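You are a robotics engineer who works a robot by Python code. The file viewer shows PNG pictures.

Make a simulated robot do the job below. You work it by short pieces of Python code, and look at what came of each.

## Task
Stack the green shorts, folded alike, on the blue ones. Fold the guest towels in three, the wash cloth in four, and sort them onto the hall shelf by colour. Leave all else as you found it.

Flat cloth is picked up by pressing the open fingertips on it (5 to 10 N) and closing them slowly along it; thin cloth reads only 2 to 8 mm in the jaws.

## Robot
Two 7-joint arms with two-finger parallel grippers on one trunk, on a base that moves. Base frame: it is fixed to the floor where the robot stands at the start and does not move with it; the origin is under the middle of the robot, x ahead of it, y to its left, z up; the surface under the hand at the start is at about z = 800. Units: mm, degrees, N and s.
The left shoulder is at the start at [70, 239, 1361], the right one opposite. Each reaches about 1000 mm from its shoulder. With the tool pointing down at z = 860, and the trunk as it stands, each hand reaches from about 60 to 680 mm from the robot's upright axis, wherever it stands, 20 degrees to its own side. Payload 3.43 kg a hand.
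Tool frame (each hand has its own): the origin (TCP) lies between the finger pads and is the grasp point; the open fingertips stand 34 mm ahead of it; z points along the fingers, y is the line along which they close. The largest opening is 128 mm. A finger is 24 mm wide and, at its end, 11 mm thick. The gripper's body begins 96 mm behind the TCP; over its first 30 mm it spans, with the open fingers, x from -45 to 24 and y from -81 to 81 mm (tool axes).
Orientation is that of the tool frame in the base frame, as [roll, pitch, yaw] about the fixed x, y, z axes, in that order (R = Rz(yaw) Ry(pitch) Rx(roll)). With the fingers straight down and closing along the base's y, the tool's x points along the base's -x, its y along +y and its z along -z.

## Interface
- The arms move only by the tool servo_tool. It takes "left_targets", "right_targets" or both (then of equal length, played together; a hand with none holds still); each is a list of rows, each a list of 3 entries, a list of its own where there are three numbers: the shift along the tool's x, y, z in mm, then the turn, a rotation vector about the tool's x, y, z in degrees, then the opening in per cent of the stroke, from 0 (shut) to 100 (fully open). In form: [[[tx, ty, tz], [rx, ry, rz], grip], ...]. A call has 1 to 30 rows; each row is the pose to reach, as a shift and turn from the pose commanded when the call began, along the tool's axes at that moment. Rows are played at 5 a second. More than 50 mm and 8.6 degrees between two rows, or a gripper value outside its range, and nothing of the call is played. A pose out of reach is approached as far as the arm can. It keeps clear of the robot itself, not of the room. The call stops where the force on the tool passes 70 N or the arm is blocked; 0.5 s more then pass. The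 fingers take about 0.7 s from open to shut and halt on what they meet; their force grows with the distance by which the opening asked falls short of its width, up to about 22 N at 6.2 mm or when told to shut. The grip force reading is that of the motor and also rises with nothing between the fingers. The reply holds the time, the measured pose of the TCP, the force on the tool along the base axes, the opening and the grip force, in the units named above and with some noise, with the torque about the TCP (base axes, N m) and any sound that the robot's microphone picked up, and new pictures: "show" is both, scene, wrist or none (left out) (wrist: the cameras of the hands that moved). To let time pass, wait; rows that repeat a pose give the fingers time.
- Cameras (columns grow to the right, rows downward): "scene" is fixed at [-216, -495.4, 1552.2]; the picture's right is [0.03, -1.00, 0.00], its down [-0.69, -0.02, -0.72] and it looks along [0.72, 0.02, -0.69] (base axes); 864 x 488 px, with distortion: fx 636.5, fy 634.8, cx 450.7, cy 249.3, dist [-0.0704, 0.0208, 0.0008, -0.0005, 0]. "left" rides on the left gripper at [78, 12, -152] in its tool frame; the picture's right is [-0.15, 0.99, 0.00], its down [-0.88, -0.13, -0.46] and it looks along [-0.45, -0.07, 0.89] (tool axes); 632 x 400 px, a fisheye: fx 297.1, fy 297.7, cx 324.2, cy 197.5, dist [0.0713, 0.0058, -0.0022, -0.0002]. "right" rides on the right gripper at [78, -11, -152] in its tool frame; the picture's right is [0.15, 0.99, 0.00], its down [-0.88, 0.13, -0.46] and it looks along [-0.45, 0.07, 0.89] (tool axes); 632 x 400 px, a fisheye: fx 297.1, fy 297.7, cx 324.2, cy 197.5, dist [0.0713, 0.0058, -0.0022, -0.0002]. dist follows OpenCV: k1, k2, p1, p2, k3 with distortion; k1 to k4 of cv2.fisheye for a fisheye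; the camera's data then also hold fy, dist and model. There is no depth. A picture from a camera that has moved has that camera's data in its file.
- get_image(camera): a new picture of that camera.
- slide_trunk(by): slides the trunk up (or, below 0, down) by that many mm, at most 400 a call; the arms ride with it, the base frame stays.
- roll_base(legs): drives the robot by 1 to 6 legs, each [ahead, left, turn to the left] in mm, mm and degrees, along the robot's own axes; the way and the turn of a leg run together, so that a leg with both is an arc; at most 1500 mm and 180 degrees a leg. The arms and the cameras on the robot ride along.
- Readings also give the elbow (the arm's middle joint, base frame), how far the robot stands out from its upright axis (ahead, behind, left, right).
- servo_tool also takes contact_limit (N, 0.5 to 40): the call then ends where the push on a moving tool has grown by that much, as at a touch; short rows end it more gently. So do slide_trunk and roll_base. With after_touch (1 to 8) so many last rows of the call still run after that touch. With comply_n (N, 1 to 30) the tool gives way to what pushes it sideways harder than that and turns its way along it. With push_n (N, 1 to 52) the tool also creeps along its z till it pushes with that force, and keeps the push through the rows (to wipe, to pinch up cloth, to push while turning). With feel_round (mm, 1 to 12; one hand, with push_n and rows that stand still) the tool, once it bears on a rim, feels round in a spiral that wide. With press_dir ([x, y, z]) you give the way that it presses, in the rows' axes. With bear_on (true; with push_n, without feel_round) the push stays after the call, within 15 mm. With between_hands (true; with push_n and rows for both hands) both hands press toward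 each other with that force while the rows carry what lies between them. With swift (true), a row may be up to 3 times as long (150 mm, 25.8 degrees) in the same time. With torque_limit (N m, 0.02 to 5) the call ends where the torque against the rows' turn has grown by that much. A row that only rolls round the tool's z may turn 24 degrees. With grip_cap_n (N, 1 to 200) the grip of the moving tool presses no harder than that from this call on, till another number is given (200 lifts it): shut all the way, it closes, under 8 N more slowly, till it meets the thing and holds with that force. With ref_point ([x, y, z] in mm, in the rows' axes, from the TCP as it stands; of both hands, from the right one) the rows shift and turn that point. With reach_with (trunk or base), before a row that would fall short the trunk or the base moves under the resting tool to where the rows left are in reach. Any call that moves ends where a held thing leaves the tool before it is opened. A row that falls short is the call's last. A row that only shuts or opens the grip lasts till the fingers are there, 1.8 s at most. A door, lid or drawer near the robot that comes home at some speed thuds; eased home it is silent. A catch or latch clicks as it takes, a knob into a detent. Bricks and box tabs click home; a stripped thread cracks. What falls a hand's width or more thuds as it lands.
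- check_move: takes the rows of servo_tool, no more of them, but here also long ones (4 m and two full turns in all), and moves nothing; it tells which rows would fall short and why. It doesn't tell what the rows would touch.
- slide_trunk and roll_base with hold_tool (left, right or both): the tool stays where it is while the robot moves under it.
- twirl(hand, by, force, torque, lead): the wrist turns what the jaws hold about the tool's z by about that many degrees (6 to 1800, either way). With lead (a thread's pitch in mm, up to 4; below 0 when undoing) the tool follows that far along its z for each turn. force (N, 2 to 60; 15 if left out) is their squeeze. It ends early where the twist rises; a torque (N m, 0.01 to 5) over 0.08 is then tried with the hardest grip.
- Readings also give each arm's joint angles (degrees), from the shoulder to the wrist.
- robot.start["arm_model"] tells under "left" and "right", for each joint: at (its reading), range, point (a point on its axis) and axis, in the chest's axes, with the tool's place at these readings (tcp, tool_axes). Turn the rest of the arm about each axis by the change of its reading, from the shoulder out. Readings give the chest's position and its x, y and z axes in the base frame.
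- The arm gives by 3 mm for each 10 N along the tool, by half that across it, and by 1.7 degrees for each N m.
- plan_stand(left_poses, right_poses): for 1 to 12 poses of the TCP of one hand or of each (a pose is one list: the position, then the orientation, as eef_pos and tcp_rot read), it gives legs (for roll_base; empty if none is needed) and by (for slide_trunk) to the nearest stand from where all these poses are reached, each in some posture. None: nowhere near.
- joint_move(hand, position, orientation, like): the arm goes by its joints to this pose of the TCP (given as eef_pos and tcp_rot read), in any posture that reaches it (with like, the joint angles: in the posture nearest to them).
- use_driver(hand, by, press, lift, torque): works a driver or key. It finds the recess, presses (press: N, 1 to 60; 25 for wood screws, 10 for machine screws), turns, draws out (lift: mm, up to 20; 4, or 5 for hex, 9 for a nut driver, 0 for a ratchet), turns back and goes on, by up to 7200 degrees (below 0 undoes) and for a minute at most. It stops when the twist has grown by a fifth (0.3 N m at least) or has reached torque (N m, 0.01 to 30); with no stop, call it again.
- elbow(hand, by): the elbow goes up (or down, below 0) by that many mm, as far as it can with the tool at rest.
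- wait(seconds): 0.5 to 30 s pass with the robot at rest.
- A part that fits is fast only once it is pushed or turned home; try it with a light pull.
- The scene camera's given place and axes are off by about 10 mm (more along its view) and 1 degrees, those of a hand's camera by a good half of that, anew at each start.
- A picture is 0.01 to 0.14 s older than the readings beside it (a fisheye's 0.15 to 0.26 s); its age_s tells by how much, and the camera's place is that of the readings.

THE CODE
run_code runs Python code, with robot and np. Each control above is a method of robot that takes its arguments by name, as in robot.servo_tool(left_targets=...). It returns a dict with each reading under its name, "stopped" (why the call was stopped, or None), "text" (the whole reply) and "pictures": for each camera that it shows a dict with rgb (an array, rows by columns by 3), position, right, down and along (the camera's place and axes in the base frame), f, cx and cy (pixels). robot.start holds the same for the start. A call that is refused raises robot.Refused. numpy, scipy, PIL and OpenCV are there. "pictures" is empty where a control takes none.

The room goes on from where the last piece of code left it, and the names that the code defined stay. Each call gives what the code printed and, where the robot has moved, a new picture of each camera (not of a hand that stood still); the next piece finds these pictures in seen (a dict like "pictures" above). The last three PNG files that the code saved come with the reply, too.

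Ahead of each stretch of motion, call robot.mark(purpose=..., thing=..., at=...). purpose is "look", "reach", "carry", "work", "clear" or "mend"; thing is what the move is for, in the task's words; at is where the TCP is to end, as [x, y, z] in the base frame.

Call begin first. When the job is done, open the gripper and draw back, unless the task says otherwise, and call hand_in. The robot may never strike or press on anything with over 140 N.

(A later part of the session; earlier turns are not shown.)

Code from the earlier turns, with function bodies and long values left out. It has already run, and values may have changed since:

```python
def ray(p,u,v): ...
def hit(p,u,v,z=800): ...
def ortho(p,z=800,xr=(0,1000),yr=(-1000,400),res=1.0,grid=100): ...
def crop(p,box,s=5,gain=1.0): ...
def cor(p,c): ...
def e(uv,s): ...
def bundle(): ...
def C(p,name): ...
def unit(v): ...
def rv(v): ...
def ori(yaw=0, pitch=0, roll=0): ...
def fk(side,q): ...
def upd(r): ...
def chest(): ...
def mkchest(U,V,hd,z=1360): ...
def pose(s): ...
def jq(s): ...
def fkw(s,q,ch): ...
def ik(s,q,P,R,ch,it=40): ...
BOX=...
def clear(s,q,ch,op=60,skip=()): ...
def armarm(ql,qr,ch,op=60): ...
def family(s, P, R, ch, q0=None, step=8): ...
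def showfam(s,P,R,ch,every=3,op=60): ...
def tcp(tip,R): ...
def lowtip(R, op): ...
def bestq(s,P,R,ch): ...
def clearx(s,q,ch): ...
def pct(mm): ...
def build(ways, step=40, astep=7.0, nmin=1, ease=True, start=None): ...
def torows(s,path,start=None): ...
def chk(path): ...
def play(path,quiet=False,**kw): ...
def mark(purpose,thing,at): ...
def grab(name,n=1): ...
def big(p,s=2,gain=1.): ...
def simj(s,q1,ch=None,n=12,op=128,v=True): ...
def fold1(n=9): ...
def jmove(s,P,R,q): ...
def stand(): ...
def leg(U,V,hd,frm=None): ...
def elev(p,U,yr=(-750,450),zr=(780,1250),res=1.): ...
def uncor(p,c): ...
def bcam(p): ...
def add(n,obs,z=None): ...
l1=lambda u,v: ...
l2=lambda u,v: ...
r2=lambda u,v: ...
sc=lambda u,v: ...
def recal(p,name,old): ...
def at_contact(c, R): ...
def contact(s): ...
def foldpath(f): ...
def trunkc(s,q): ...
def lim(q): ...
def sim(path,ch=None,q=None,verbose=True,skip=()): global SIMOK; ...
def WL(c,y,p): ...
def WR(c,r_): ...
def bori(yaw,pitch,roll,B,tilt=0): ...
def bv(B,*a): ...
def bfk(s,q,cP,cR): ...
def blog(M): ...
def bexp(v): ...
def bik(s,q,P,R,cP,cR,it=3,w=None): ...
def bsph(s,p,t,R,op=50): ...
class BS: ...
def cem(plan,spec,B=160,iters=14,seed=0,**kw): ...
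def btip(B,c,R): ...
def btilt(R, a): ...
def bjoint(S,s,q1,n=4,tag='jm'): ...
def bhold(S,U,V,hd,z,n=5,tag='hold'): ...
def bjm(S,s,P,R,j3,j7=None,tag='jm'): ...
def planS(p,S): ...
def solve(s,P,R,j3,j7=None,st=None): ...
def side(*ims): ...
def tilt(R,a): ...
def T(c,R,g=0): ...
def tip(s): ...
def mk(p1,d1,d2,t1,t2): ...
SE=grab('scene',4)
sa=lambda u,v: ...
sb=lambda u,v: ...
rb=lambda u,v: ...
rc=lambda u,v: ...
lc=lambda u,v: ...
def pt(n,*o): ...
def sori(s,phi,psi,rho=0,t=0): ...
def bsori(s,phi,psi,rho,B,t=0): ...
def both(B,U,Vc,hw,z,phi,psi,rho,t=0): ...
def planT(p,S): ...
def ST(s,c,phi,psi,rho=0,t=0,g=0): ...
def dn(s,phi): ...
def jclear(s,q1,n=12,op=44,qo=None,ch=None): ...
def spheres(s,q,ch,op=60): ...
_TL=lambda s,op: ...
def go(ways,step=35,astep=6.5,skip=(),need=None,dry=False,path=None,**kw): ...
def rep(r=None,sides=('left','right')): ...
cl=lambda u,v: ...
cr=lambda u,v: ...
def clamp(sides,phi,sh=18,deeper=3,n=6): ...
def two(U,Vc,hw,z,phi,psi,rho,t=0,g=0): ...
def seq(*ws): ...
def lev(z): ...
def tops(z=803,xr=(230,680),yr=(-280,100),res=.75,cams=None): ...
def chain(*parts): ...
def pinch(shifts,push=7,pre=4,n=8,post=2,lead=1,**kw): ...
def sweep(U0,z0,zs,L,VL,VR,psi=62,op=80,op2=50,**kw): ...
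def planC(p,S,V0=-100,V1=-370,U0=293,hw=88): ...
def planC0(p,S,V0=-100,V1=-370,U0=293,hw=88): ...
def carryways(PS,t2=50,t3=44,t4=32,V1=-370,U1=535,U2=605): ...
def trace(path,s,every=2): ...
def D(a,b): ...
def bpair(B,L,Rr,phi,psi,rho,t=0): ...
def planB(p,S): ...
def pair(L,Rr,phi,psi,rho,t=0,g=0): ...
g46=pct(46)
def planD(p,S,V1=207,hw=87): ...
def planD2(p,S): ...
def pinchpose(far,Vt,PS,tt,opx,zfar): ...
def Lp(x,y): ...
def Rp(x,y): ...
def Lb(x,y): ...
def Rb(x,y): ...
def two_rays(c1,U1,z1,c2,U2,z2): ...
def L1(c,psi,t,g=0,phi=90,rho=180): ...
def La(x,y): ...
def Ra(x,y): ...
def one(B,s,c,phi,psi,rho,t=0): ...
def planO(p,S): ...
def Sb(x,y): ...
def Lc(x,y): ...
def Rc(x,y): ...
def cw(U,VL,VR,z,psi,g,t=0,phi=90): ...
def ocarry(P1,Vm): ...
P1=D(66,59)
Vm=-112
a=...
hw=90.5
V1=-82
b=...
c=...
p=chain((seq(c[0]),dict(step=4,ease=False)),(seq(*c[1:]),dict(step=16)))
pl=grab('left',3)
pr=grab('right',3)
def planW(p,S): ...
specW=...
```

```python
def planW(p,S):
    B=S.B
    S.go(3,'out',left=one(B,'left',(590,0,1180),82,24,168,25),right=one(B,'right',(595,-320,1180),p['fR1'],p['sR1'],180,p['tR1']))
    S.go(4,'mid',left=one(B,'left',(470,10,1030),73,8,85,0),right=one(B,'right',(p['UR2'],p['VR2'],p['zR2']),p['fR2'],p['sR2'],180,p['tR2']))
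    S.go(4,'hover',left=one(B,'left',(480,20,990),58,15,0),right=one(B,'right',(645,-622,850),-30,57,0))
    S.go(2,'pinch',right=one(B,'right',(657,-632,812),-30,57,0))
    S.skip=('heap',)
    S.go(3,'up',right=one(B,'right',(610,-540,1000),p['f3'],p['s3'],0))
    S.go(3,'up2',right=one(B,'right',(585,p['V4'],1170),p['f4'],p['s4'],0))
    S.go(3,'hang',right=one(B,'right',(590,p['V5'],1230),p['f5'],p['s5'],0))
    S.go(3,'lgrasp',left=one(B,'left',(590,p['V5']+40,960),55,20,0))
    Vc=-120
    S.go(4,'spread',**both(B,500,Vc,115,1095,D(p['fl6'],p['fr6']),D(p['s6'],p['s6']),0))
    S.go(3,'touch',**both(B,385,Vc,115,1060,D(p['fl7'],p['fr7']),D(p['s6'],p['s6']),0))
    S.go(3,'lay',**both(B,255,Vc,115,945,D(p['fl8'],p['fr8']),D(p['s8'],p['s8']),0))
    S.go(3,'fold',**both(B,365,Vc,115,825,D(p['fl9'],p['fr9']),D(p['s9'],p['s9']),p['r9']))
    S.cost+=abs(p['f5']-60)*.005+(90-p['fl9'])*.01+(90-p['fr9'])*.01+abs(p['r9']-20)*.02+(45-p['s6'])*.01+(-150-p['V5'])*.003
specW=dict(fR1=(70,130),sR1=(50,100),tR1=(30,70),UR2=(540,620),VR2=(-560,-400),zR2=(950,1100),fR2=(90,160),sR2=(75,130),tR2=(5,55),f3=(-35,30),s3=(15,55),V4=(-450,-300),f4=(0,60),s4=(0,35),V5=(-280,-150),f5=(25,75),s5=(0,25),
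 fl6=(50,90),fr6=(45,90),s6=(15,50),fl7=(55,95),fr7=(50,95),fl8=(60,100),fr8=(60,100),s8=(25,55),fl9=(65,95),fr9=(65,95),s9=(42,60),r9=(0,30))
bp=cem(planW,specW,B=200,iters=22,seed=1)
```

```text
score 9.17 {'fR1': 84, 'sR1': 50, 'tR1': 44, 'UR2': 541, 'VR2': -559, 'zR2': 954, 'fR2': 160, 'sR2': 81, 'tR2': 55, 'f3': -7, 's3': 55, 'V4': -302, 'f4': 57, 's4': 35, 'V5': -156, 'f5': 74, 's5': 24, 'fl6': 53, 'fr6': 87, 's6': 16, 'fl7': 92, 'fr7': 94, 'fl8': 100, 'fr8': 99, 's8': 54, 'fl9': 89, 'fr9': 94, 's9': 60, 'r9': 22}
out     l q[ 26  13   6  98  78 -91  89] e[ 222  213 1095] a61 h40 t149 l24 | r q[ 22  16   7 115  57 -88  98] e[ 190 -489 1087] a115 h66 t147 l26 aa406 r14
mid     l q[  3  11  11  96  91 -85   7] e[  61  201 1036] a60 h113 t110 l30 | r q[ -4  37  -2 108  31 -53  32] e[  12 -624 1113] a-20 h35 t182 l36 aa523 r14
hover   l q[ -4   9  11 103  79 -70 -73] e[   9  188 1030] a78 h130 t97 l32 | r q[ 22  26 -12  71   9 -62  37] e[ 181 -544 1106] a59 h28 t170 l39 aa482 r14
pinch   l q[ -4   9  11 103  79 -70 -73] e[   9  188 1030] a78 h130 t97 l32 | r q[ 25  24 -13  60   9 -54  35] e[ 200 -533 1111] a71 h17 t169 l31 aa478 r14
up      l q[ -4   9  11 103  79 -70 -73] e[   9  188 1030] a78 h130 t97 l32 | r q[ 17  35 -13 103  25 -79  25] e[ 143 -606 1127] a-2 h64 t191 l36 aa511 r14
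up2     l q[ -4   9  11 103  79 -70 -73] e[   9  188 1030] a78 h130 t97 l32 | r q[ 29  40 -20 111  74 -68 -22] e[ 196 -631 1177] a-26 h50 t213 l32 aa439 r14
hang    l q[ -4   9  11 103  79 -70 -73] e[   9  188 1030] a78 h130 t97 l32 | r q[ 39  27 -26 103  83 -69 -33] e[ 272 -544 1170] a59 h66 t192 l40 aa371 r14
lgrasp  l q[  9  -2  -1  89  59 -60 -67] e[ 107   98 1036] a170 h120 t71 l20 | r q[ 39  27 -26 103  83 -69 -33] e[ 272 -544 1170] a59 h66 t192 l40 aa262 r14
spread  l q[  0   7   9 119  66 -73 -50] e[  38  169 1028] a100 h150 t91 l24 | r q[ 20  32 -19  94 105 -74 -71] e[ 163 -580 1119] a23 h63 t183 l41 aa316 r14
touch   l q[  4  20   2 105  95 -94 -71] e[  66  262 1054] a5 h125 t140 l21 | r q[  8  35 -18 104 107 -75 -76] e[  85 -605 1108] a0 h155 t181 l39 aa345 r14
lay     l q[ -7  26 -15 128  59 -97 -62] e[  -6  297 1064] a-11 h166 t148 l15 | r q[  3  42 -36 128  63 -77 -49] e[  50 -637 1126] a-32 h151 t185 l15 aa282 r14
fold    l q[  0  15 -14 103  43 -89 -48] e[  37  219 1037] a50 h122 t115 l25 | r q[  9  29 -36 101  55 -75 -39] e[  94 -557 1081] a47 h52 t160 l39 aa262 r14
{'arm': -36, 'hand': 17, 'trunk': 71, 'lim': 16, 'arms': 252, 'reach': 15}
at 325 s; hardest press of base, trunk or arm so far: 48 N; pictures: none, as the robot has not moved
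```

```python
def planW2(p,S):
    planW(p,S); S.cost=(90-p['fl9'])*.003+(90-p['fr9'])*.003+abs(p['r9']-20)*.01+(45-p['s6'])*.003+(50-p['f5'])*.003
specW.update(fl6=(40,75),fr6=(40,75),s6=(15,40),fl7=(45,80),fr7=(45,80),fl8=(55,85),fr8=(55,85),s8=(20,40),s9=(42,50),V5=(-240,-140),f5=(25,65),f4=(0,45),s4=(0,30),f3=(-35,10),VR2=(-520,-400),sR2=(95,130),fR2=(110,160))
for seed in(1,2): bp=cem(planW2,specW,B=220,iters=24,seed=seed)
```

```text
score 7.39 {'fR1': 92, 'sR1': 50, 'tR1': 57, 'UR2': 582, 'VR2': -519, 'zR2': 953, 'fR2': 160, 'sR2': 103, 'tR2': 55, 'f3': -30, 's3': 55, 'V4': -300, 'f4': 39, 's4': 30, 'V5': -195, 'f5': 61, 's5': 25, 'fl6': 61, 'fr6': 56, 's6': 15, 'fl7': 63, 'fr7': 45, 'fl8': 75, 'fr8': 55, 's8': 33, 'fl9': 95, 'fr9': 81, 's9': 50, 'r9': 19}
out     l q[ 26  13   6  98  78 -91  89] e[ 222  213 1095] a61 h40 t149 l24 | r q[ 18  20   4 116  60 -79  84] e[ 164 -511 1083] a92 h72 t151 l27 aa410 r14
mid     l q[  3  11  11  96  91 -85   7] e[  61  201 1036] a60 h113 t110 l30 | r q[ -6  22  -2 103   1 -30  40] e[  -3 -524 1056] a79 h74 t132 l41 aa473 r14
hover   l q[ -4   9  11 103  79 -70 -73] e[   9  188 1030] a78 h130 t97 l32 | r q[ 22  25 -10  71   8 -62  35] e[ 181 -539 1103] a65 h28 t168 l39 aa479 r14
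pinch   l q[ -4   9  11 103  79 -70 -73] e[   9  188 1030] a78 h130 t97 l32 | r q[ 25  23 -11  60   8 -54  34] e[ 200 -528 1109] a75 h17 t167 l31 aa476 r14
up      l q[ -4   9  11 103  79 -70 -73] e[   9  188 1030] a78 h130 t97 l32 | r q[ 20  24 -11 103   5 -91  41] e[ 170 -536 1097] a67 h43 t164 l24 aa477 r14
up2     l q[ -4   9  11 103  79 -70 -73] e[   9  188 1030] a78 h130 t97 l32 | r q[ 21  37 -18 122  50 -63   0] e[ 159 -615 1141] a-10 h71 t198 l21 aa418 r14
hang    l q[ -4   9  11 103  79 -70 -73] e[   9  188 1030] a78 h130 t97 l32 | r q[ 35  33 -26 113  71 -62 -17] e[ 240 -584 1170] a19 h76 t201 l30 aa387 r14
lgrasp  l q[  9  -5  -3  88  56 -58 -67] e[ 107   73 1038] a175 h120 t53 l17 | r q[ 35  33 -26 113  71 -62 -17] e[ 240 -584 1170] a19 h76 t201 l30 aa252 r14
spread  l q[  3  10   9 114  75 -77 -56] e[  63  192 1034] a76 h133 t106 l30 | r q[  4  37 -20 117  77 -37 -40] e[  62 -613 1109] a-8 h147 t182 l26 aa297 r14
touch   l q[-13   9  12 123  80 -77 -63] e[ -56  190 1035] a77 h146 t92 l20 | r q[-21  31 -14 132  52 -29 -30] e[ -96 -579 1097] a24 h151 t154 l12 aa286 r14
lay     l q[-25  14   7 125  69 -81 -72] e[-140  221 1063] a65 h123 t105 l19 | r q[-32  36 -19 131  46 -35 -35] e[-152 -609 1139] a-4 h127 t115 l12 aa293 r14
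fold    l q[  1  15  -9  96  54 -90 -65] e[  46  217 1038] a51 h94 t116 l24 | r q[  3  33 -34 102  62 -60 -38] e[  54 -581 1087] a22 h36 t166 l42 aa284 r14
{'arm': -11, 'hand': 17, 'trunk': 54, 'lim': 12, 'arms': 239, 'reach': 15}
score 10.86 {'fR1': 70, 'sR1': 50, 'tR1': 70, 'UR2': 588, 'VR2': -519, 'zR2': 1100, 'fR2': 114, 'sR2': 130, 'tR2': 55, 'f3': -31, 's3': 55, 'V4': -304, 'f4': 44, 's4': 30, 'V5': -140, 'f5': 65, 's5': 6, 'fl6': 69, 'fr6': 65, 's6': 17, 'fl7': 68, 'fr7': 59, 'fl8': 56, 'fr8': 55, 's8': 24, 'fl9': 70, 'fr9': 68, 's9': 44, 'r9': 0}
out     l q[ 26  13   6  98  78 -91  89] e[ 222  213 1095] a61 h40 t149 l24 | r q[  5  14   7 115  68 -50  75] e[  77 -473 1045] a130 h79 t118 l28 aa397 r14
mid     l q[  3  11  11  96  91 -85   7] e[  61  201 1036] a60 h113 t110 l30 | r q[  4  -6   4 115 -46 -50  85] e[  68 -326 1031] a171 h81 t28 l17 aa362 r14
hover   l q[ -4   9  11 103  79 -70 -73] e[   9  188 1030] a78 h130 t97 l32 | r q[ 22  26 -13  71  10 -62  37] e[ 181 -546 1107] a57 h28 t171 l39 aa483 r14
pinch   l q[ -4   9  11 103  79 -70 -73] e[   9  188 1030] a78 h130 t97 l32 | r q[ 25  24 -13  60   9 -54  36] e[ 200 -535 1112] a69 h17 t170 l31 aa479 r14
up      l q[ -4   9  11 103  79 -70 -73] e[   9  188 1030] a78 h130 t97 l32 | r q[ 20  26 -13 102   6 -91  43] e[ 172 -544 1102] a59 h42 t168 l24 aa482 r14
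up2     l q[ -4   9  11 103  79 -70 -73] e[   9  188 1030] a78 h130 t97 l32 | r q[ 23  41 -21 119  58 -58  -5] e[ 162 -638 1164] a-34 h65 t210 l24 aa427 r14
hang    l q[ -4   9  11 103  79 -70 -73] e[   9  188 1030] a78 h130 t97 l32 | r q[ 28  28 -27 107  85 -43 -39] e[ 213 -551 1128] a53 h57 t180 l36 aa340 r14
lgrasp  l q[  9  -1   0  89  61 -61 -68] e[ 107  108 1035] a160 h120 t75 l22 | r q[ 28  28 -27 107  85 -43 -39] e[ 213 -551 1128] a53 h57 t180 l36 aa243 r14
spread  l q[  8  13   7 109  79 -82 -58] e[  96  215 1045] a53 h111 t122 l32 | r q[ 11  40 -24 112  91 -43 -51] e[  97 -631 1131] a-26 h121 t196 l32 aa313 r14
touch   l q[-10  12  11 121  81 -80 -62] e[ -32  208 1035] a72 h141 t102 l22 | r q[-11  44 -21 127  77 -30 -45] e[ -24 -651 1137] a-47 h159 t193 l17 aa306 r14
lay     l q[-35   2  14 124  73 -68 -79] e[-214  135 1085] a108 h142 t66 l19 | r q[-31  41 -24 125  66 -19 -53] e[-140 -636 1156] a-32 h115 t117 l19 aa284 r14
fold    l q[-11   8   1 103  52 -77 -73] e[ -39  177 1030] a108 h73 t87 l31 | r q[ -3  34 -32 104  60 -47 -49] e[  12 -588 1088] a15 h23 t165 l40 aa284 r14
{'arm': -47, 'hand': 17, 'trunk': 29, 'lim': 17, 'arms': 241, 'reach': 15}
at 325 s; hardest press of base, trunk or arm so far: 48 N; pictures: none, as the robot has not moved
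```

```python
def planW3(p,S):
    B=S.B
    S.go(3,'out',left=one(B,'left',(590,0,1180),82,24,168,25),right=one(B,'right',(595,-320,1180),88,55,180,62))
    S.go(4,'mid',left=one(B,'left',(470,10,1030),73,8,85,0),right=one(B,'right',(595,-500,985),150,112,180,48))
    h=one(B,'right',(645,-622,850),-30,57,0)
    S.go(4,'hover',left=one(B,'left',(480,20,990),58,15,0),right=h)
    S.set('right',*h,p['j3'],30); S.check('elbow')
    S.go(2,'pinch',right=one(B,'right',(657,-632,812),-30,57,0))
    S.skip=('heap',)
    S.go(3,'up',right=one(B,'right',(610,-540,1000),p['f3'],p['s3'],0))
    S.go(3,'up2',right=one(B,'right',(590,p['V4'],1170),p['f4'],p['s4'],0))
    S.go(3,'hang',right=one(B,'right',(600,p['V5'],1230),p['f5'],p['s5'],0))
    S.go(3,'lgrasp',left=one(B,'left',(590,p['V5']+40,960),55,20,0))
    Vc=-120
    S.go(4,'spread',**both(B,500,Vc,115,1095,D(p['fl6'],p['fr6']),D(p['s6'],p['s6']),0))
    S.go(3,'touch',**both(B,395,Vc,115,1060,D(p['fl7'],p['fr7']),D(p['s6'],p['s6']),0))
    S.go(3,'lay',**both(B,265,Vc,115,945,D(p['fl8'],p['fr8']),D(p['s8'],p['s8']),0))
    S.go(3,'fold',**both(B,375,Vc,115,825,D(p['fl9'],p['fr9']),D(p['s9'],p['s9']),p['r9']))
    S.cost=(90-p['fl9'])*.005+(90-p['fr9'])*.005+abs(p['r9']-20)*.01+(45-p['s6'])*.005+(55-p['f5'])*.005+abs(p['s5']-12)*.01
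sp={k:v for k,v in specW.items() if k not in('fR1','sR1','tR1','UR2','VR2','zR2','fR2','sR2','tR2')}; sp['j3']=(-10,45); sp['V5']=(-260,-150)
bp=cem(planW3,sp,B=200,iters=20,seed=1)
```

```text
score 1.35 {'f3': 8, 's3': 19, 'V4': -307, 'f4': 44, 's4': 12, 'V5': -153, 'f5': 65, 's5': 12, 'fl6': 65, 'fr6': 73, 's6': 27, 'fl7': 73, 'fr7': 78, 'fl8': 85, 'fr8': 85, 's8': 32, 'fl9': 95, 'fr9': 95, 's9': 50, 'r9': 20, 'j3': 34}
out     l q[ 26  13   6  98  78 -91  89] e[ 222  213 1095] a61 h40 t149 l24 | r q[ 14  18   4 121  53 -71  86] e[ 134 -501 1068] a102 h79 t141 l23 aa403 r14
mid     l q[  3  11  11  96  91 -85   7] e[  61  201 1036] a60 h113 t110 l30 | r q[ -3  19  -5 107 -13 -41  58] e[  19 -501 1048] a102 h106 t123 l36 aa458 r14
hover   l q[ -4   9  11 103  79 -70 -73] e[   9  188 1030] a78 h130 t97 l32 | r q[ 23  29 -18  71  12 -62  41] e[ 182 -563 1117] a41 h28 t179 l39 aa492 r14
elbow   l q[ -4   9  11 103  79 -70 -73] e[   9  188 1030] a78 h130 t97 l32 | r q[ 27  -1  34  71 -14 -61  -2] e[ 226 -378 1086] a97 h28 t109 l22 aa394 r14
pinch   l q[ -4   9  11 103  79 -70 -73] e[   9  188 1030] a78 h130 t97 l32 | r q[ 29   2  34  60 -14 -53  -1] e[ 238 -397 1095] a87 h17 t121 l24 aa408 r14
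up      l q[ -4   9  11 103  79 -70 -73] e[   9  188 1030] a78 h130 t97 l32 | r q[  2   9  24  99  50 -45 -44] e[  50 -444 1035] a70 h41 t100 l31 aa425 r14
up2     l q[ -4   9  11 103  79 -70 -73] e[   9  188 1030] a78 h130 t97 l32 | r q[ 10  13   9 115  66 -65 -40] e[ 111 -468 1051] a135 h64 t121 l29 aa425 r14
hang    l q[ -4   9  11 103  79 -70 -73] e[   9  188 1030] a78 h130 t97 l32 | r q[ 25   9  -5 107  71 -74 -40] e[ 218 -431 1087] a135 h55 t129 l32 aa357 r14
lgrasp  l q[  9  -2  -1  89  59 -61 -67] e[ 107  100 1036] a168 h120 t72 l21 | r q[ 25   9  -5 107  71 -74 -40] e[ 218 -431 1087] a135 h55 t129 l32 aa249 r14
spread  l q[  9  13   5 116  68 -86 -47] e[ 106  215 1047] a53 h116 t124 l28 | r q[ 13  21  -4 110  77 -82 -49] e[ 129 -516 1072] a88 h96 t147 l33 aa308 r14
touch   l q[ -3  16   7 123  75 -88 -54] e[  18  232 1040] a42 h137 t119 l21 | r q[  0  23  -2 120  80 -81 -55] e[  36 -532 1060] a72 h189 t140 l24 aa319 r14
lay     l q[-19  17   4 119  75 -87 -75] e[ -91  245 1055] a41 h133 t117 l24 | r q[-18  24  -4 120  76 -78 -73] e[ -85 -535 1071] a68 h100 t132 l24 aa325 r14
fold    l q[  2  15  -9  94  55 -90 -64] e[  56  217 1039] a50 h94 t117 l24 | r q[  4  19 -16  94  59 -84 -60] e[  64 -494 1049] a109 h41 t125 l30 aa290 r14
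{'arm': 39, 'hand': 17, 'trunk': 72, 'lim': 21, 'arms': 243, 'reach': 15}
at 325 s; hardest press of base, trunk or arm so far: 48 N; pictures: none, as the robot has not moved
```

```python
Rp_=sori('right',-30,57,0); n1=np.array([.497,.867,0]); e1=np.array([-.867,.497,0]); A=np.array([664,-646,802.])
op=36
cc=A+e1*20+n1*(30-op/2)      # contact-edge point, middle between the fingers
print(cc,Rp_.round(2))
hov=(at_contact(cc+[0,0,38]+e1*8,Rp_),Rp_,pct(op))
wl=[ST('left',[590,0,1180],82,24,168,25,g46),ST('left',[470,10,1030],73,8,85,0,g46),ST('left',[480,20,990],58,15,0,0,g46)]
wr=[ST('right',[595,-320,1180],90,52,180,58,pct(op)),ST('right',[590,-510,965],158,104,180,54,pct(op)),hov]
p=build({'left':wl,'right':wr},step=44,astep=8); sim(p); trace(p,'right',3)
```

```text
[ 652.624 -625.656  802.   ] [[-0.73  0.5   0.47]
 [ 0.42  0.87 -0.27]
 [-0.54  0.   -0.84]]
 sim left 27 rows err 0 clear (16, 'shelf', 'finger', 4) trunk 98 lim 18 q [ -3.   9.  11. 102.  79. -71. -73.] elb [  10.  182. 1029.]
 sim right 27 rows err 0 clear (1, 'heap', 'finger', 26) trunk 130 lim 20 q [ 24.  25. -12.  68.   9. -61.  36.] elb [ 191. -543. 1109.]
 arms (201, 'finger', 'finger', 0)
0 [ 633. -198. 1254.] [ 36.   7. -11. 117.  36. -95. 109.] 20
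3 [ 603. -284. 1206.] [ 23.  16.  -0. 120.  49. -83.  95.] 24
6 [ 593. -352. 1149.] [ 14.  21.   3. 119.  51. -74.  79.] 25
9 [ 590. -412. 1078.] [  7.  25.   0. 118.  38. -65.  64.] 26
12 [ 589. -465. 1012.] [ -0.  25.  -3. 113.  19. -50.  52.] 31
15 [ 590. -511.  964.] [ -4.  21.  -3. 104.  -2. -34.  44.] 40
18 [ 595. -549.  921.] [ -0.  24.  -5.  99.   2. -43.  43.] 45
21 [ 613. -584.  884.] [  7.  26.  -7.  90.   6. -51.  41.] 49
24 [ 640. -614.  856.] [ 18.  26. -10.  76.   8. -58.  38.] 49
at 325 s; hardest press of base, trunk or arm so far: 48 N; pictures: none, as the robot has not moved
```

```python
wl[0]=ST('left',[572,0,1185],82,24,168,25,g46)
mark('reach','wash cloth',at_contact(cc,Rp_))
r=go({'left':wl,'right':wr},step=44,astep=8,skip=('heap',),need=dict(lim=13,clear=20))
fam=family('right',*pose('right'),chest(),q0=jq('right'))
print(type(fam),len(fam)); 
for f_ in fam[:40]:
    q_=f_ if isinstance(f_,np.ndarray) else f_[0]
    try: print(np.round(q_),fkw('right',q_,chest())[0][3].round())
    except Exception as ex: print(f_); break
```

```text
sim left 27 rows err 0 clear (33, 'shelf', 'finger', 4) trunk 97 lim 18 q [ -3.   9.  11. 102.  79. -72. -73.] elb [  10.  181. 1029.]
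 sim right 27 rows err 0 clear (22, 'rwall', 'body', 26) trunk 130 lim 20 q [ 24.  25. -12.  68.   9. -61.  36.] elb [ 191. -543. 1109.]
 arms (201, 'finger', 'finger', 0)
left tcp [464.6  49.  997.2] tip [482.2  21.3 988.3] F [-0.6 -1.2  0.2] op 45.5 gf 0.0 q [ -3.   9.  11. 102.  80. -71. -73.] elb [  11.  186. 1030.] (65, 'lwall', 'wrist')
right tcp [ 642.1 -617.   875.7] tip [ 658.3 -626.1  847.2] F [ 0.1  0.1 -0.3] op 36.6 gf 0.0 q [ 24.  25. -12.  69.   9. -62.  36.] elb [ 190. -547. 1109.] (4, 'heap', 'finger')
<class 'list'> 53
[  79.    0.  146.   67.  -34.  -20. -100.] [ 418. -388. 1346.]
[ 78.  -2. 142.  67. -36. -21. -94.] [ 416. -377. 1339.]
[ 76.  -3. 138.  67. -38. -23. -88.] [ 414. -366. 1330.]
[ 75.  -5. 134.  67. -40. -25. -82.] [ 410. -355. 1320.]
[ 73.  -7. 129.  67. -41. -27. -77.] [ 406. -345. 1308.]
[ 71.  -8. 124.  67. -41. -29. -72.] [ 400. -335. 1296.]
[ 68. -10. 119.  67. -41. -31. -66.] [ 394. -326. 1283.]
[ 66. -11. 114.  67. -41. -33. -62.] [ 387. -318. 1269.]
[ 63. -12. 109.  67. -40. -36. -57.] [ 378. -312. 1254.]
[ 61. -13. 103.  67. -39. -38. -53.] [ 369. -307. 1240.]
[ 58. -13.  97.  67. -38. -40. -48.] [ 360. -304. 1225.]
[ 55. -13.  92.  67. -37. -42. -44.] [ 350. -303. 1210.]
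[ 52. -13.  86.  67. -35. -44. -40.] [ 339. -303. 1196.]
[ 49. -13.  81.  67. -34. -46. -36.] [ 328. -305. 1182.]
[ 47. -12.  75.  67. -32. -48. -32.] [ 317. -309. 1168.]
[ 44. -11.  69.  67. -30. -50. -28.] [ 305. -315. 1155.]
[ 41. -10.  64.  67. -28. -52. -24.] [ 294. -322. 1142.]
[ 39.  -9.  58.  67. -26. -53. -20.] [ 282. -331. 1131.]
[ 36.  -7.  52.  67. -23. -55. -15.] [ 271. -342. 1120.]
[ 34.  -5.  47.  67. -21. -56. -11.] [ 260. -354. 1111.]
[ 32.  -3.  41.  67. -18. -57.  -7.] [ 249. -368. 1103.]
[ 30.  -1.  36.  67. -16. -59.  -3.] [ 239. -383. 1096.]
[ 28.   2.  31.  67. -13. -59.   1.] [ 230. -399. 1091.]
[ 27.   4.  25.  67. -10. -60.   6.] [ 222. -416. 1088.]
[ 26.   7.  20.  67.  -8. -61.  10.] [ 214. -434. 1086.]
[ 25.  10.  15.  67.  -5. -61.  14.] [ 208. -452. 1086.]
[ 24.  13.   9.  67.  -2. -61.  19.] [ 203. -471. 1088.]
[ 24.  16.   4.  67.   1. -62.  23.] [ 199. -490. 1091.]
[ 24.  19.  -1.  67.   4. -61.  27.] [ 196. -508. 1096.]
[ 24.  22.  -7.  67.   6. -61.  31.] [ 194. -526. 1103.]
[ 24.  25. -12.  67.   9. -61.  36.] [ 194. -543. 1111.]
[ 25.  28. -18.  67.  12. -60.  40.] [ 195. -560. 1120.]
[ 26.  30. -23.  67.  14. -59.  44.] [ 197. -575. 1131.]
[ 28.  33. -29.  67.  17. -58.  48.] [ 201. -588. 1142.]
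[ 30.  35. -35.  67.  19. -57.  52.] [ 205. -601. 1154.]
[ 32.  37. -41.  67.  21. -56.  55.] [ 210. -612. 1166.]
[ 34.  39. -47.  67.  24. -55.  59.] [ 216. -621. 1178.]
[ 36.  41. -53.  67.  26. -53.  63.] [ 222. -629. 1191.]
[ 39.  42. -59.  67.  27. -52.  66.] [ 229. -636. 1203.]
[ 42.  43. -65.  67.  29. -51.  69.] [ 236. -641. 1216.]
at 332 s; hardest press of base, trunk or arm so far: 48 N; pictures: scene, right, left
```

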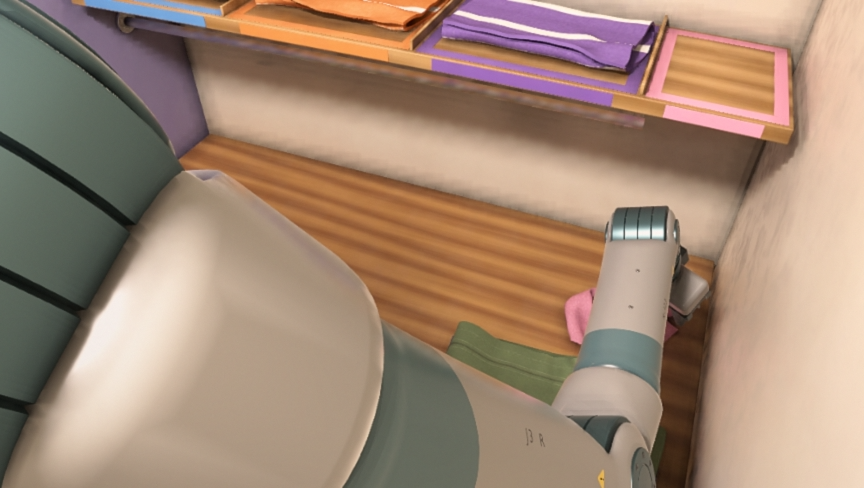

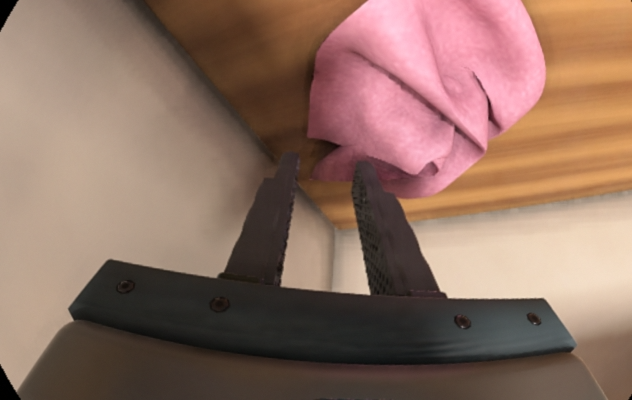

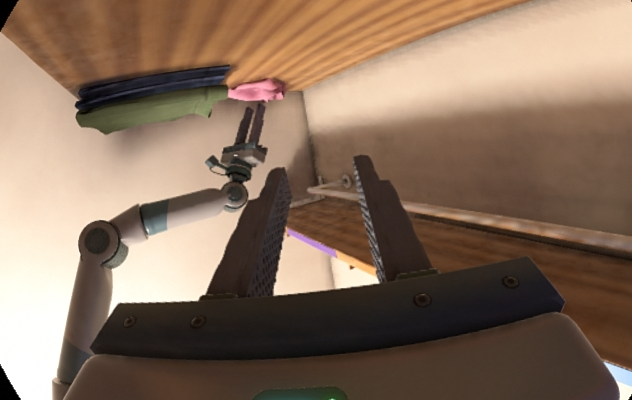

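```python
r=robot.elbow(hand='right',by=-26); upd(r); rep(r,('right',))
pr=grab('right',5)
ortho(pr,803,(540,780),(-700,-450),.3,25).save('a.png')
crop(pr,(270,0,560,220),4,1.1).save('b.png')
print(pt('A',(pr,308,137.5),(SE,555+1104/9,262+606/9)))
```

```text
right tcp [ 642.1 -616.9  875.3] tip [ 658.2 -625.9  846.8] F [-0.4  0.3  0. ] op 36.6 gf 0.0 q [ 23.  16.   5.  69.   0. -62.  23.] elb [ 193. -487. 1090.] (5, 'heap', 'finger')
A [ 664. -647.  803.] 1.2
[ 664.14392778 -646.87903787  802.92357995]
at 333 s; hardest press of base, trunk or arm so far: 48 N; pictures: scene, a.png, b.png
```

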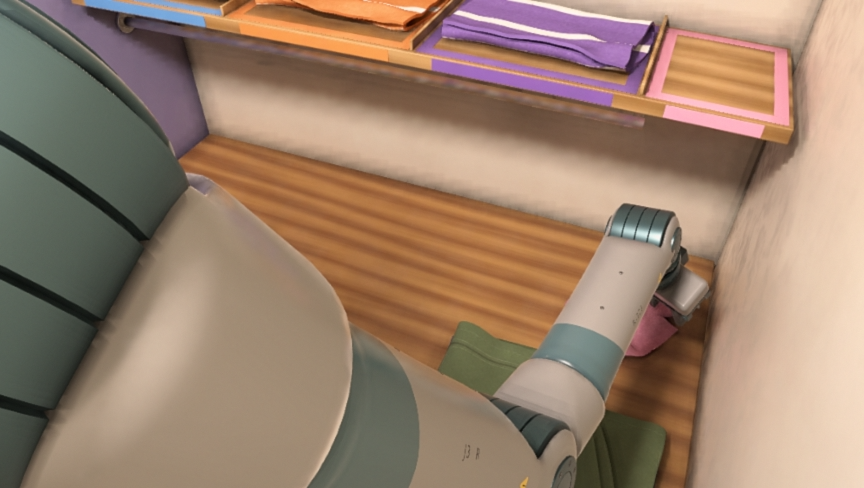

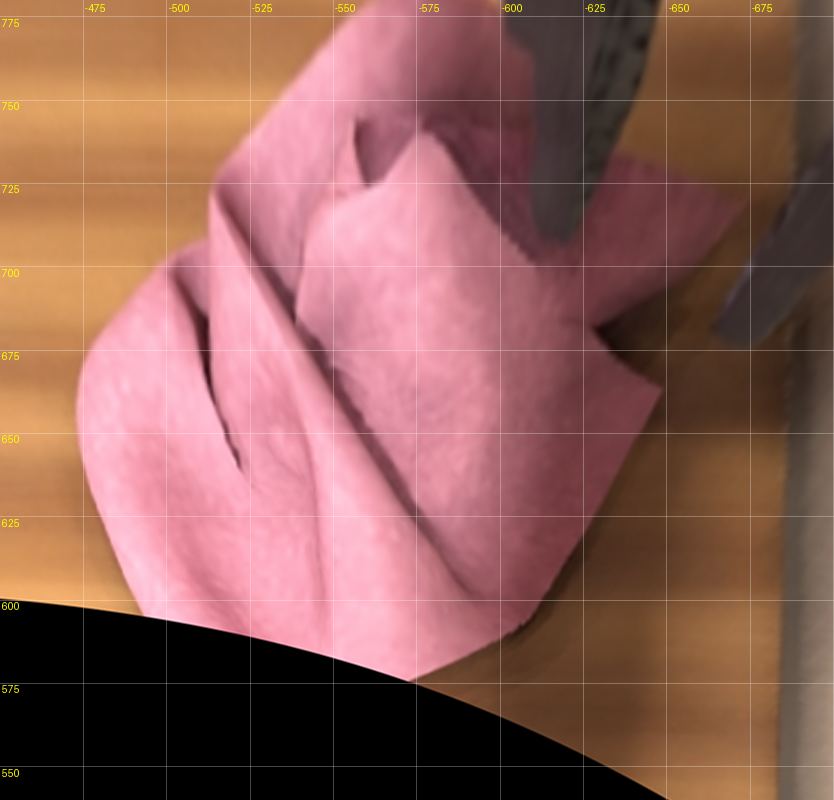

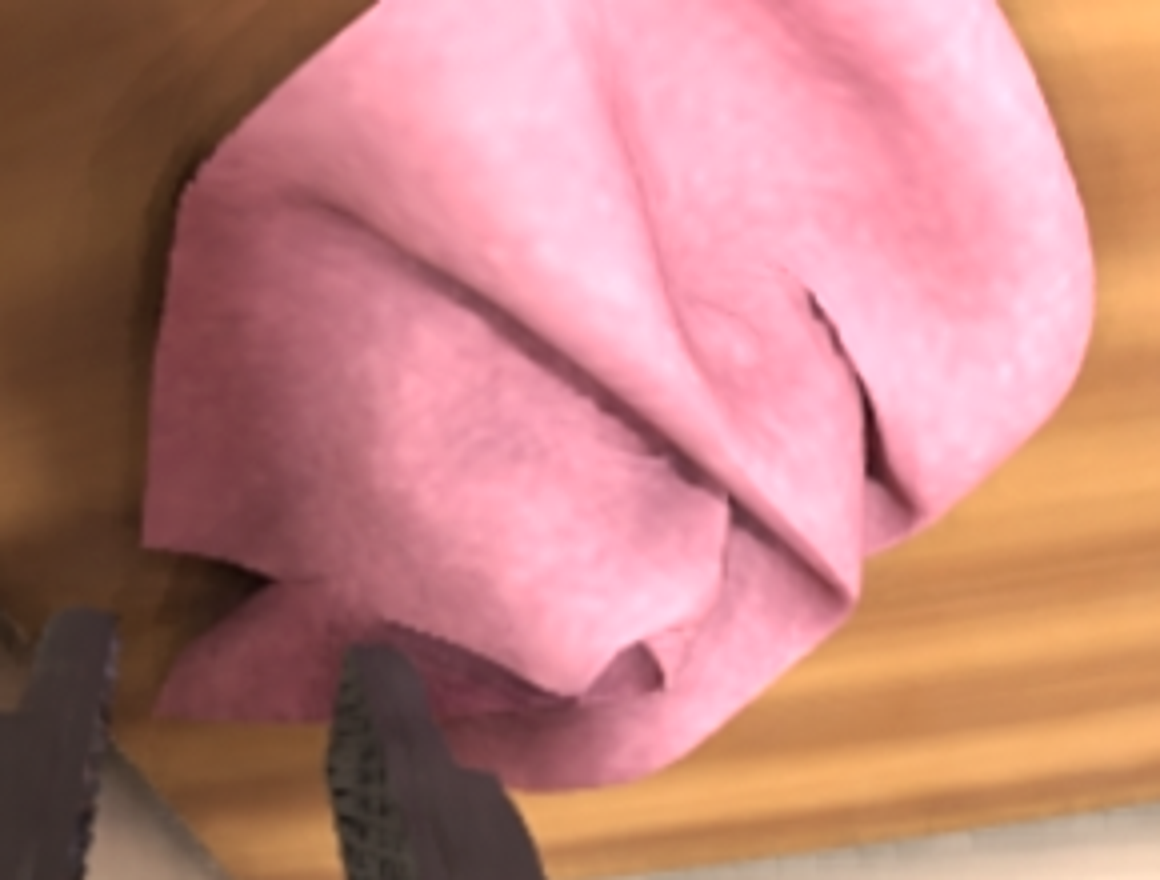

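```python
P,R=pose('right')
for u,v in((108,261),(540,298),(69,315),(577,345),(74,322)):
    d=R.T@ray(pr,u,v); o=R.T@(pr['position']-P); print((o+d*(24-o[0])/d[0]).round(), (o+d*(-96-o[2])/d[2]).round())
print(hit(pr,300,188,800).round(),hit(pr,225,110,800).round(),hit(pr,160,20,800).round())
op=34
def cornerpose(psi,tl,zc,n0=26,e0=19):
    R=rv(np.array([-.867,.497,0])*-tl)@sori('right',-30,psi,0)
    cc=np.array([664,-647,zc])+e1*e0+n1*(n0-op/2)
    return (at_contact(cc,R),R,pct(op))
for psi,tl in((57,0),(57,4),(53,4)):
    w=cornerpose(psi,tl,802); Pw,Rw,_=w
    ys=[(Pw+Rw@[x,y,-96]).round() for x,y in((-24,-66),(-24,66),(-45,0))]
    fs_=[(Pw+Rw@[12,y,34]).round(1) for y in(-op/2,op/2)]
    print(psi,tl,ys,fs_); sim(build({'right':[w]},step=12),skip=('heap','table'))
```

```text
[ 24. -63. -96.] [ 24. -62. -96.]
[ 24.  61. -95.] [ 25.  60. -96.]
[  24.  -62. -115.] [ -6. -90. -96.]
[  24.   62. -114.] [ -4. 103. -96.]
[  24.  -59. -116.] [-10. -89. -96.]
[ 737. -691.  800.] [ 617. -694.  800.] [ 537. -685.  800.]
57 0 [array([ 584., -667.,  931.]), array([ 650., -552.,  931.]), array([ 632., -618.,  942.])] [array([ 643.5, -644.5,  802. ]), array([ 660.5, -615. ,  802. ])]
 sim right 5 rows err 0 clear (14, 'rwall', 'body', 4) trunk 148 lim 38 q [ 25.  15.   5.  58.  -0. -54.  23.] elb [ 209. -486. 1096.]
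 arms (349, 'upper', 'upper', 0)
57 4 [array([ 579., -674.,  926.]), array([ 645., -560.,  935.]), array([ 627., -627.,  942.])] [array([ 643.5, -644.4,  800.8]), array([ 660.5, -615.1,  803.2])]
 sim right 5 rows err 0 clear (6, 'rwall', 'body', 4) trunk 148 lim 39 q [ 25.  16.   6.  58.   5. -53.  21.] elb [ 203. -492. 1094.]
 arms (349, 'upper', 'upper', 0)
53 4 [array([ 572., -670.,  923.]), array([ 638., -556.,  932.]), array([ 619., -622.,  940.])] [array([ 643.5, -644.4,  800.8]), array([ 660.5, -615.1,  803.2])]
 sim right 5 rows err 0 clear (11, 'rwall', 'body', 4) trunk 145 lim 38 q [ 22.  15.   6.  61.   2. -49.  23.] elb [ 189. -488. 1085.]
 arms (349, 'upper', 'upper', 0)
at 333 s; hardest press of base, trunk or arm so far: 48 N; pictures: none, as the robot has not moved
```

```python
w=cornerpose(53,3,806)
mark('reach','wash cloth',w[0])
r=go({'right':[w]},step=11,skip=('heap','table'),need=dict(clear=8))
mark('work','wash cloth',w[0]+n1*16)
r=pinch({'right':n1*15.5+[0,0,.6]},push=6,n=7,pre=4,post=3)
pr=grab('right',3); crop(pr,(220,0,510,220),4,1.3).save('b.png')
```

```text
sim right 5 rows err 0 clear (13, 'rwall', 'body', 4) trunk 145 lim 38 q [ 22.  15.   6.  61.   1. -50.  23.] elb [ 189. -487. 1085.]
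 arms (349, 'upper', 'upper', 0)
right tcp [ 640.8 -624.8  840.8] tip [ 659.1 -633.9  813.6] F [ 0.4 -0.3 -0.7] op 34.2 gf 0.1 q [ 22.  15.   6.  63.   1. -51.  24.] elb [ 186. -489. 1084.] (-5, 'heap', 'finger')
right tcp [ 650.4 -613.4  836.4] tip [ 668.9 -622.6  809.4] F [-1.3 -1.1  5.8] op 2.5 gf 21.7 q [ 23.  14.   5.  61.  -1. -50.  25.] elb [ 193. -480. 1083.] (-6, 'heap', 'finger')
at 338 s; hardest press of base, trunk or arm so far: 48 N; pictures: scene, right, b.png
```

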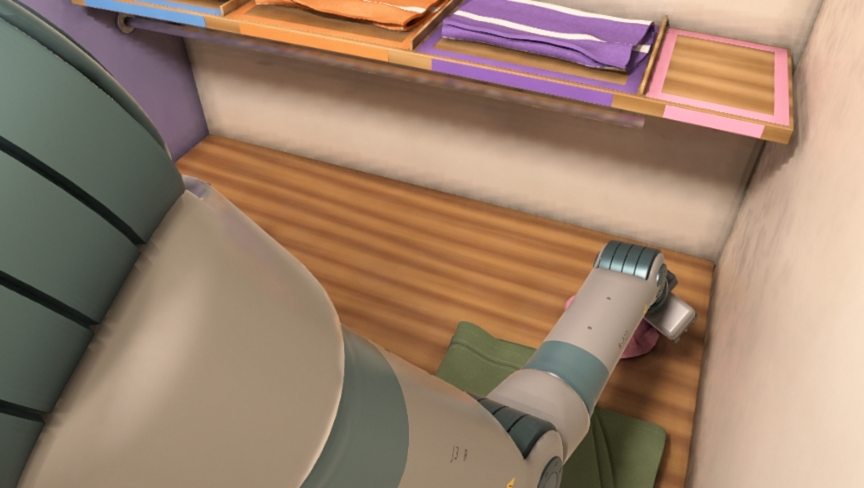

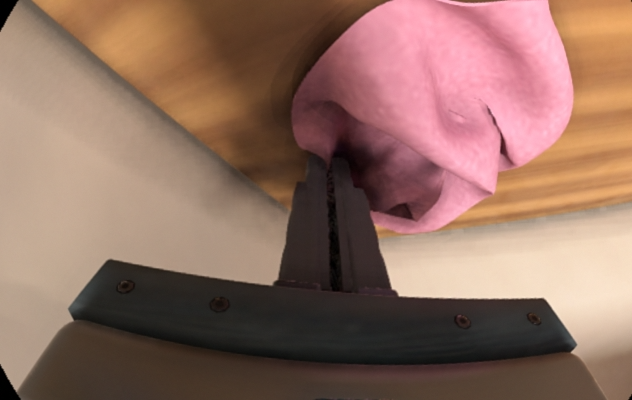

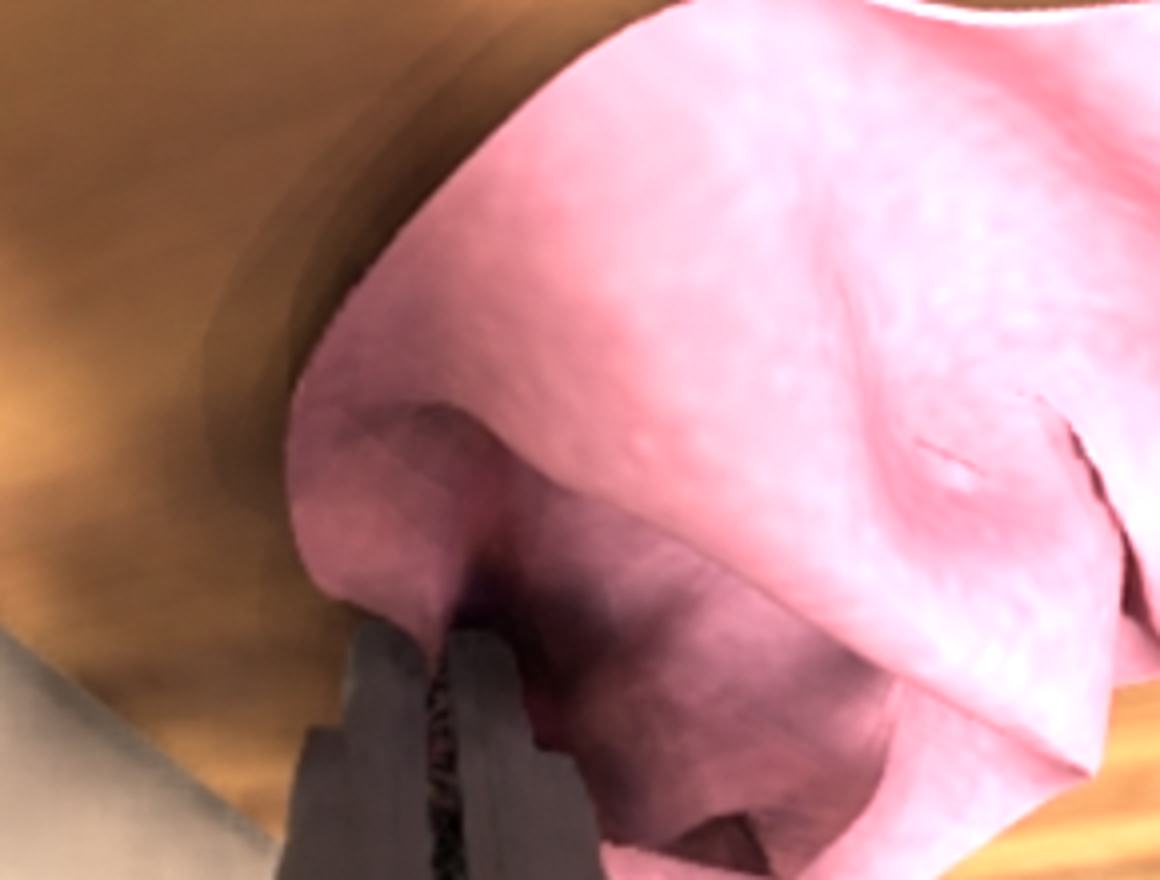

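```python
BOX.pop('heap',None)
wr=[ST('right',[655,-605,885],-24,46,0),ST('right',[612,-530,1020],6,22,0),ST('right',[592,-320,1180],42,12,0),ST('right',[598,-160,1235],62,12,0)]
p=build({'right':wr},step=38,astep=7); sim(p)
if SIMOK['clear']>=18 and SIMOK['lim']>=13:
    mark('carry','wash cloth',wr[-1][0])
    r=go(None,path=p)
    ps=grab('scene',2); pl=grab('left',2); pr=grab('right',2)
    side(crop(ps,(230,0,520,330),3),crop(pl,(130,0,520,330),3)).save('a.png')
```

```text
sim right 20 rows err 0 clear (-80, 'rwall', 'elbow', 14) trunk 136 lim 28 q [ 39.  39. -43. 109.  80. -33. -23.] elb [ 239. -619. 1200.]
 arms (303, 'finger', 'finger', 19)
at 338 s; hardest press of base, trunk or arm so far: 48 N; pictures: none, as the robot has not moved
```

```python
def planL(p,S):
    B=S.B
    S.go(2,'rise',right=one(B,'right',(655,-605,885),-26,48,0))
    S.go(3,'up',right=one(B,'right',(p['U3'],p['V3'],p['z3']),p['f3'],p['s3'],p['r3']))
    S.go(3,'up2',right=one(B,'right',(p['U4'],p['V4'],p['z4']),p['f4'],p['s4'],p['r4']))
    S.go(3,'hang',right=one(B,'right',(600,p['V5'],1232),p['f5'],p['s5'],0))
    S.cost=(55-p['f5'])*.01+abs(p['s5']-12)*.02+np.maximum(-S.q['right'][:,2],0)*.03+abs(p['r3'])*.003+abs(p['r4'])*.003
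spL=dict(U3=(600,680),V3=(-560,-380),z3=(930,1050),f3=(-35,25),s3=(5,55),r3=(-30,30),U4=(585,610),V4=(-400,-200),z4=(1050,1200),f4=(-25,55),s4=(-5,40),r4=(-30,30),V5=(-240,-130),f5=(0,65),s5=(0,25))
bp=cem(planL,spL,B=200,iters=20,seed=1)
```

```text
score -0.04 {'U3': 609, 'V3': -390, 'z3': 968, 'f3': -10, 's3': 54, 'r3': 0, 'U4': 599, 'V4': -253, 'z4': 1182, 'f4': 53, 's4': 36, 'r4': 0, 'V5': -234, 'f5': 65, 's5': 12}
rise    l q[ -3  10  11 102  80 -71 -73] e[  16  191 1030] a73 h122 t99 l32 | r q[ 17  15   4  80  -2 -59  22] e[ 158 -478 1069] a114 h47 t135 l37 aa448 r14
up      l q[ -3  10  11 102  80 -71 -73] e[  16  191 1030] a73 h122 t99 l32 | r q[ 15   7  -7 105  -2 -85  17] e[ 147 -411 1051] a142 h72 t103 l29 aa379 r14
up2     l q[ -3  10  11 102  80 -71 -73] e[  16  191 1030] a73 h122 t99 l32 | r q[ 29  20  -8 114  57 -87 -21] e[ 228 -506 1115] a98 h48 t164 l27 aa408 r14
hang    l q[ -3  10  11 102  80 -71 -73] e[  16  191 1030] a73 h122 t99 l32 | r q[ 25  16   1 105  80 -76 -43] e[ 210 -485 1097] a118 h57 t151 l38 aa424 r14
{'arm': 73, 'hand': 40, 'trunk': 100, 'lim': 28, 'arms': 380, 'reach': 15}
at 338 s; hardest press of base, trunk or arm so far: 48 N; pictures: none, as the robot has not moved
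```

```python
wr=[ST('right',[655,-598,885],-26,49,0),ST('right',[615,-405,985],-8,53,0),ST('right',[597,-255,1180],52,35,0),ST('right',[598,-195,1238],64,13,0)]
p=build({'right':wr},step=38,astep=7); sim(p)
if SIMOK['clear']>=25 and SIMOK['lim']>=13:
    mark('carry','wash cloth',wr[-1][0])
    r=go(None,path=p)
    ps=grab('scene',2); pl=grab('left',2); pr=grab('right',2)
    side(crop(ps,(230,0,520,330),3),crop(pl,(130,0,520,330),3)).save('a.png')
```

```text
sim right 22 rows err 0 clear (28, 'shelf', 'finger', 15) trunk 113 lim 27 q [ 26.  14.  -3. 108.  74. -74. -39.] elb [ 215. -467. 1095.]
 arms (327, 'finger', 'finger', 19)
 sim right 22 rows err 0 clear (28, 'shelf', 'finger', 15) trunk 113 lim 27 q [ 26.  14.  -3. 108.  74. -74. -39.] elb [ 215. -467. 1095.]
 arms (327, 'finger', 'finger', 19)
right tcp [ 583.8 -223.5 1245.3] tip [ 598.2 -193.7 1237.7] F [ 0.5 -0.8 -0.7] op 2.5 gf 22.7 q [ 26.  13.  -3. 109.  73. -74. -37.] elb [ 214. -469. 1092.] (54, 'shelf', 'finger')
at 344 s; hardest press of base, trunk or arm so far: 48 N; pictures: scene, right
```

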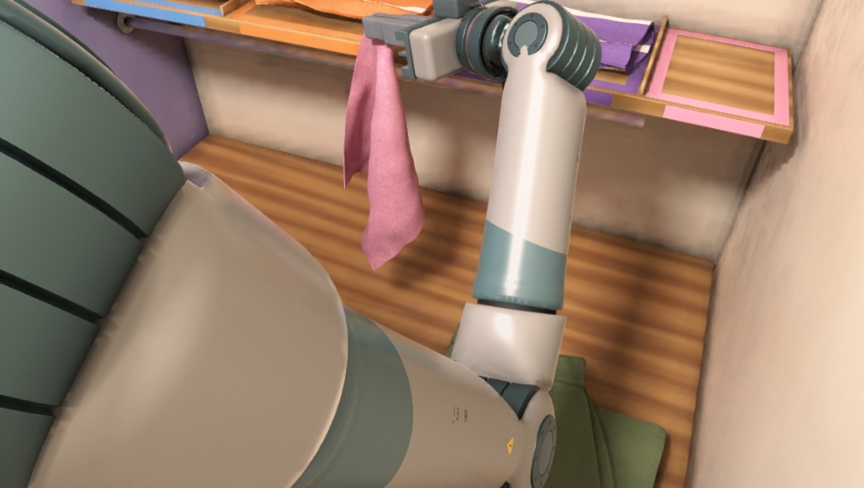

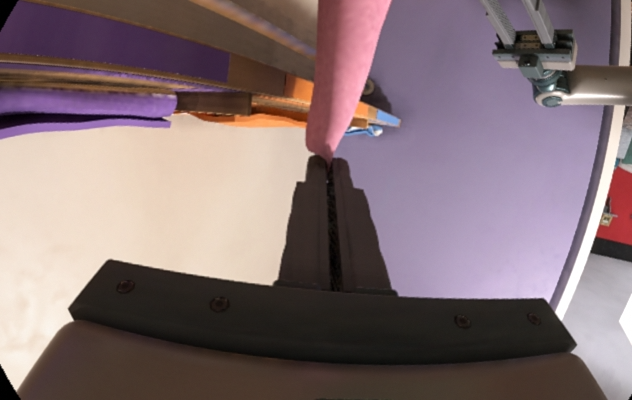

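```python
r=robot.wait(seconds=1.0); upd(r)
ps=grab('scene',3); pl=grab('left',3); pr=grab('right',3)
crop(ps,(310,10,450,290),4).save('a.png'); big(pl).save('b.png'); crop(pr,(0,60,420,160),3,1.0).save('c.png')
```

```text
at 349 s; hardest press of base, trunk or arm so far: 48 N; pictures: scene, a.png, b.png, c.png
```

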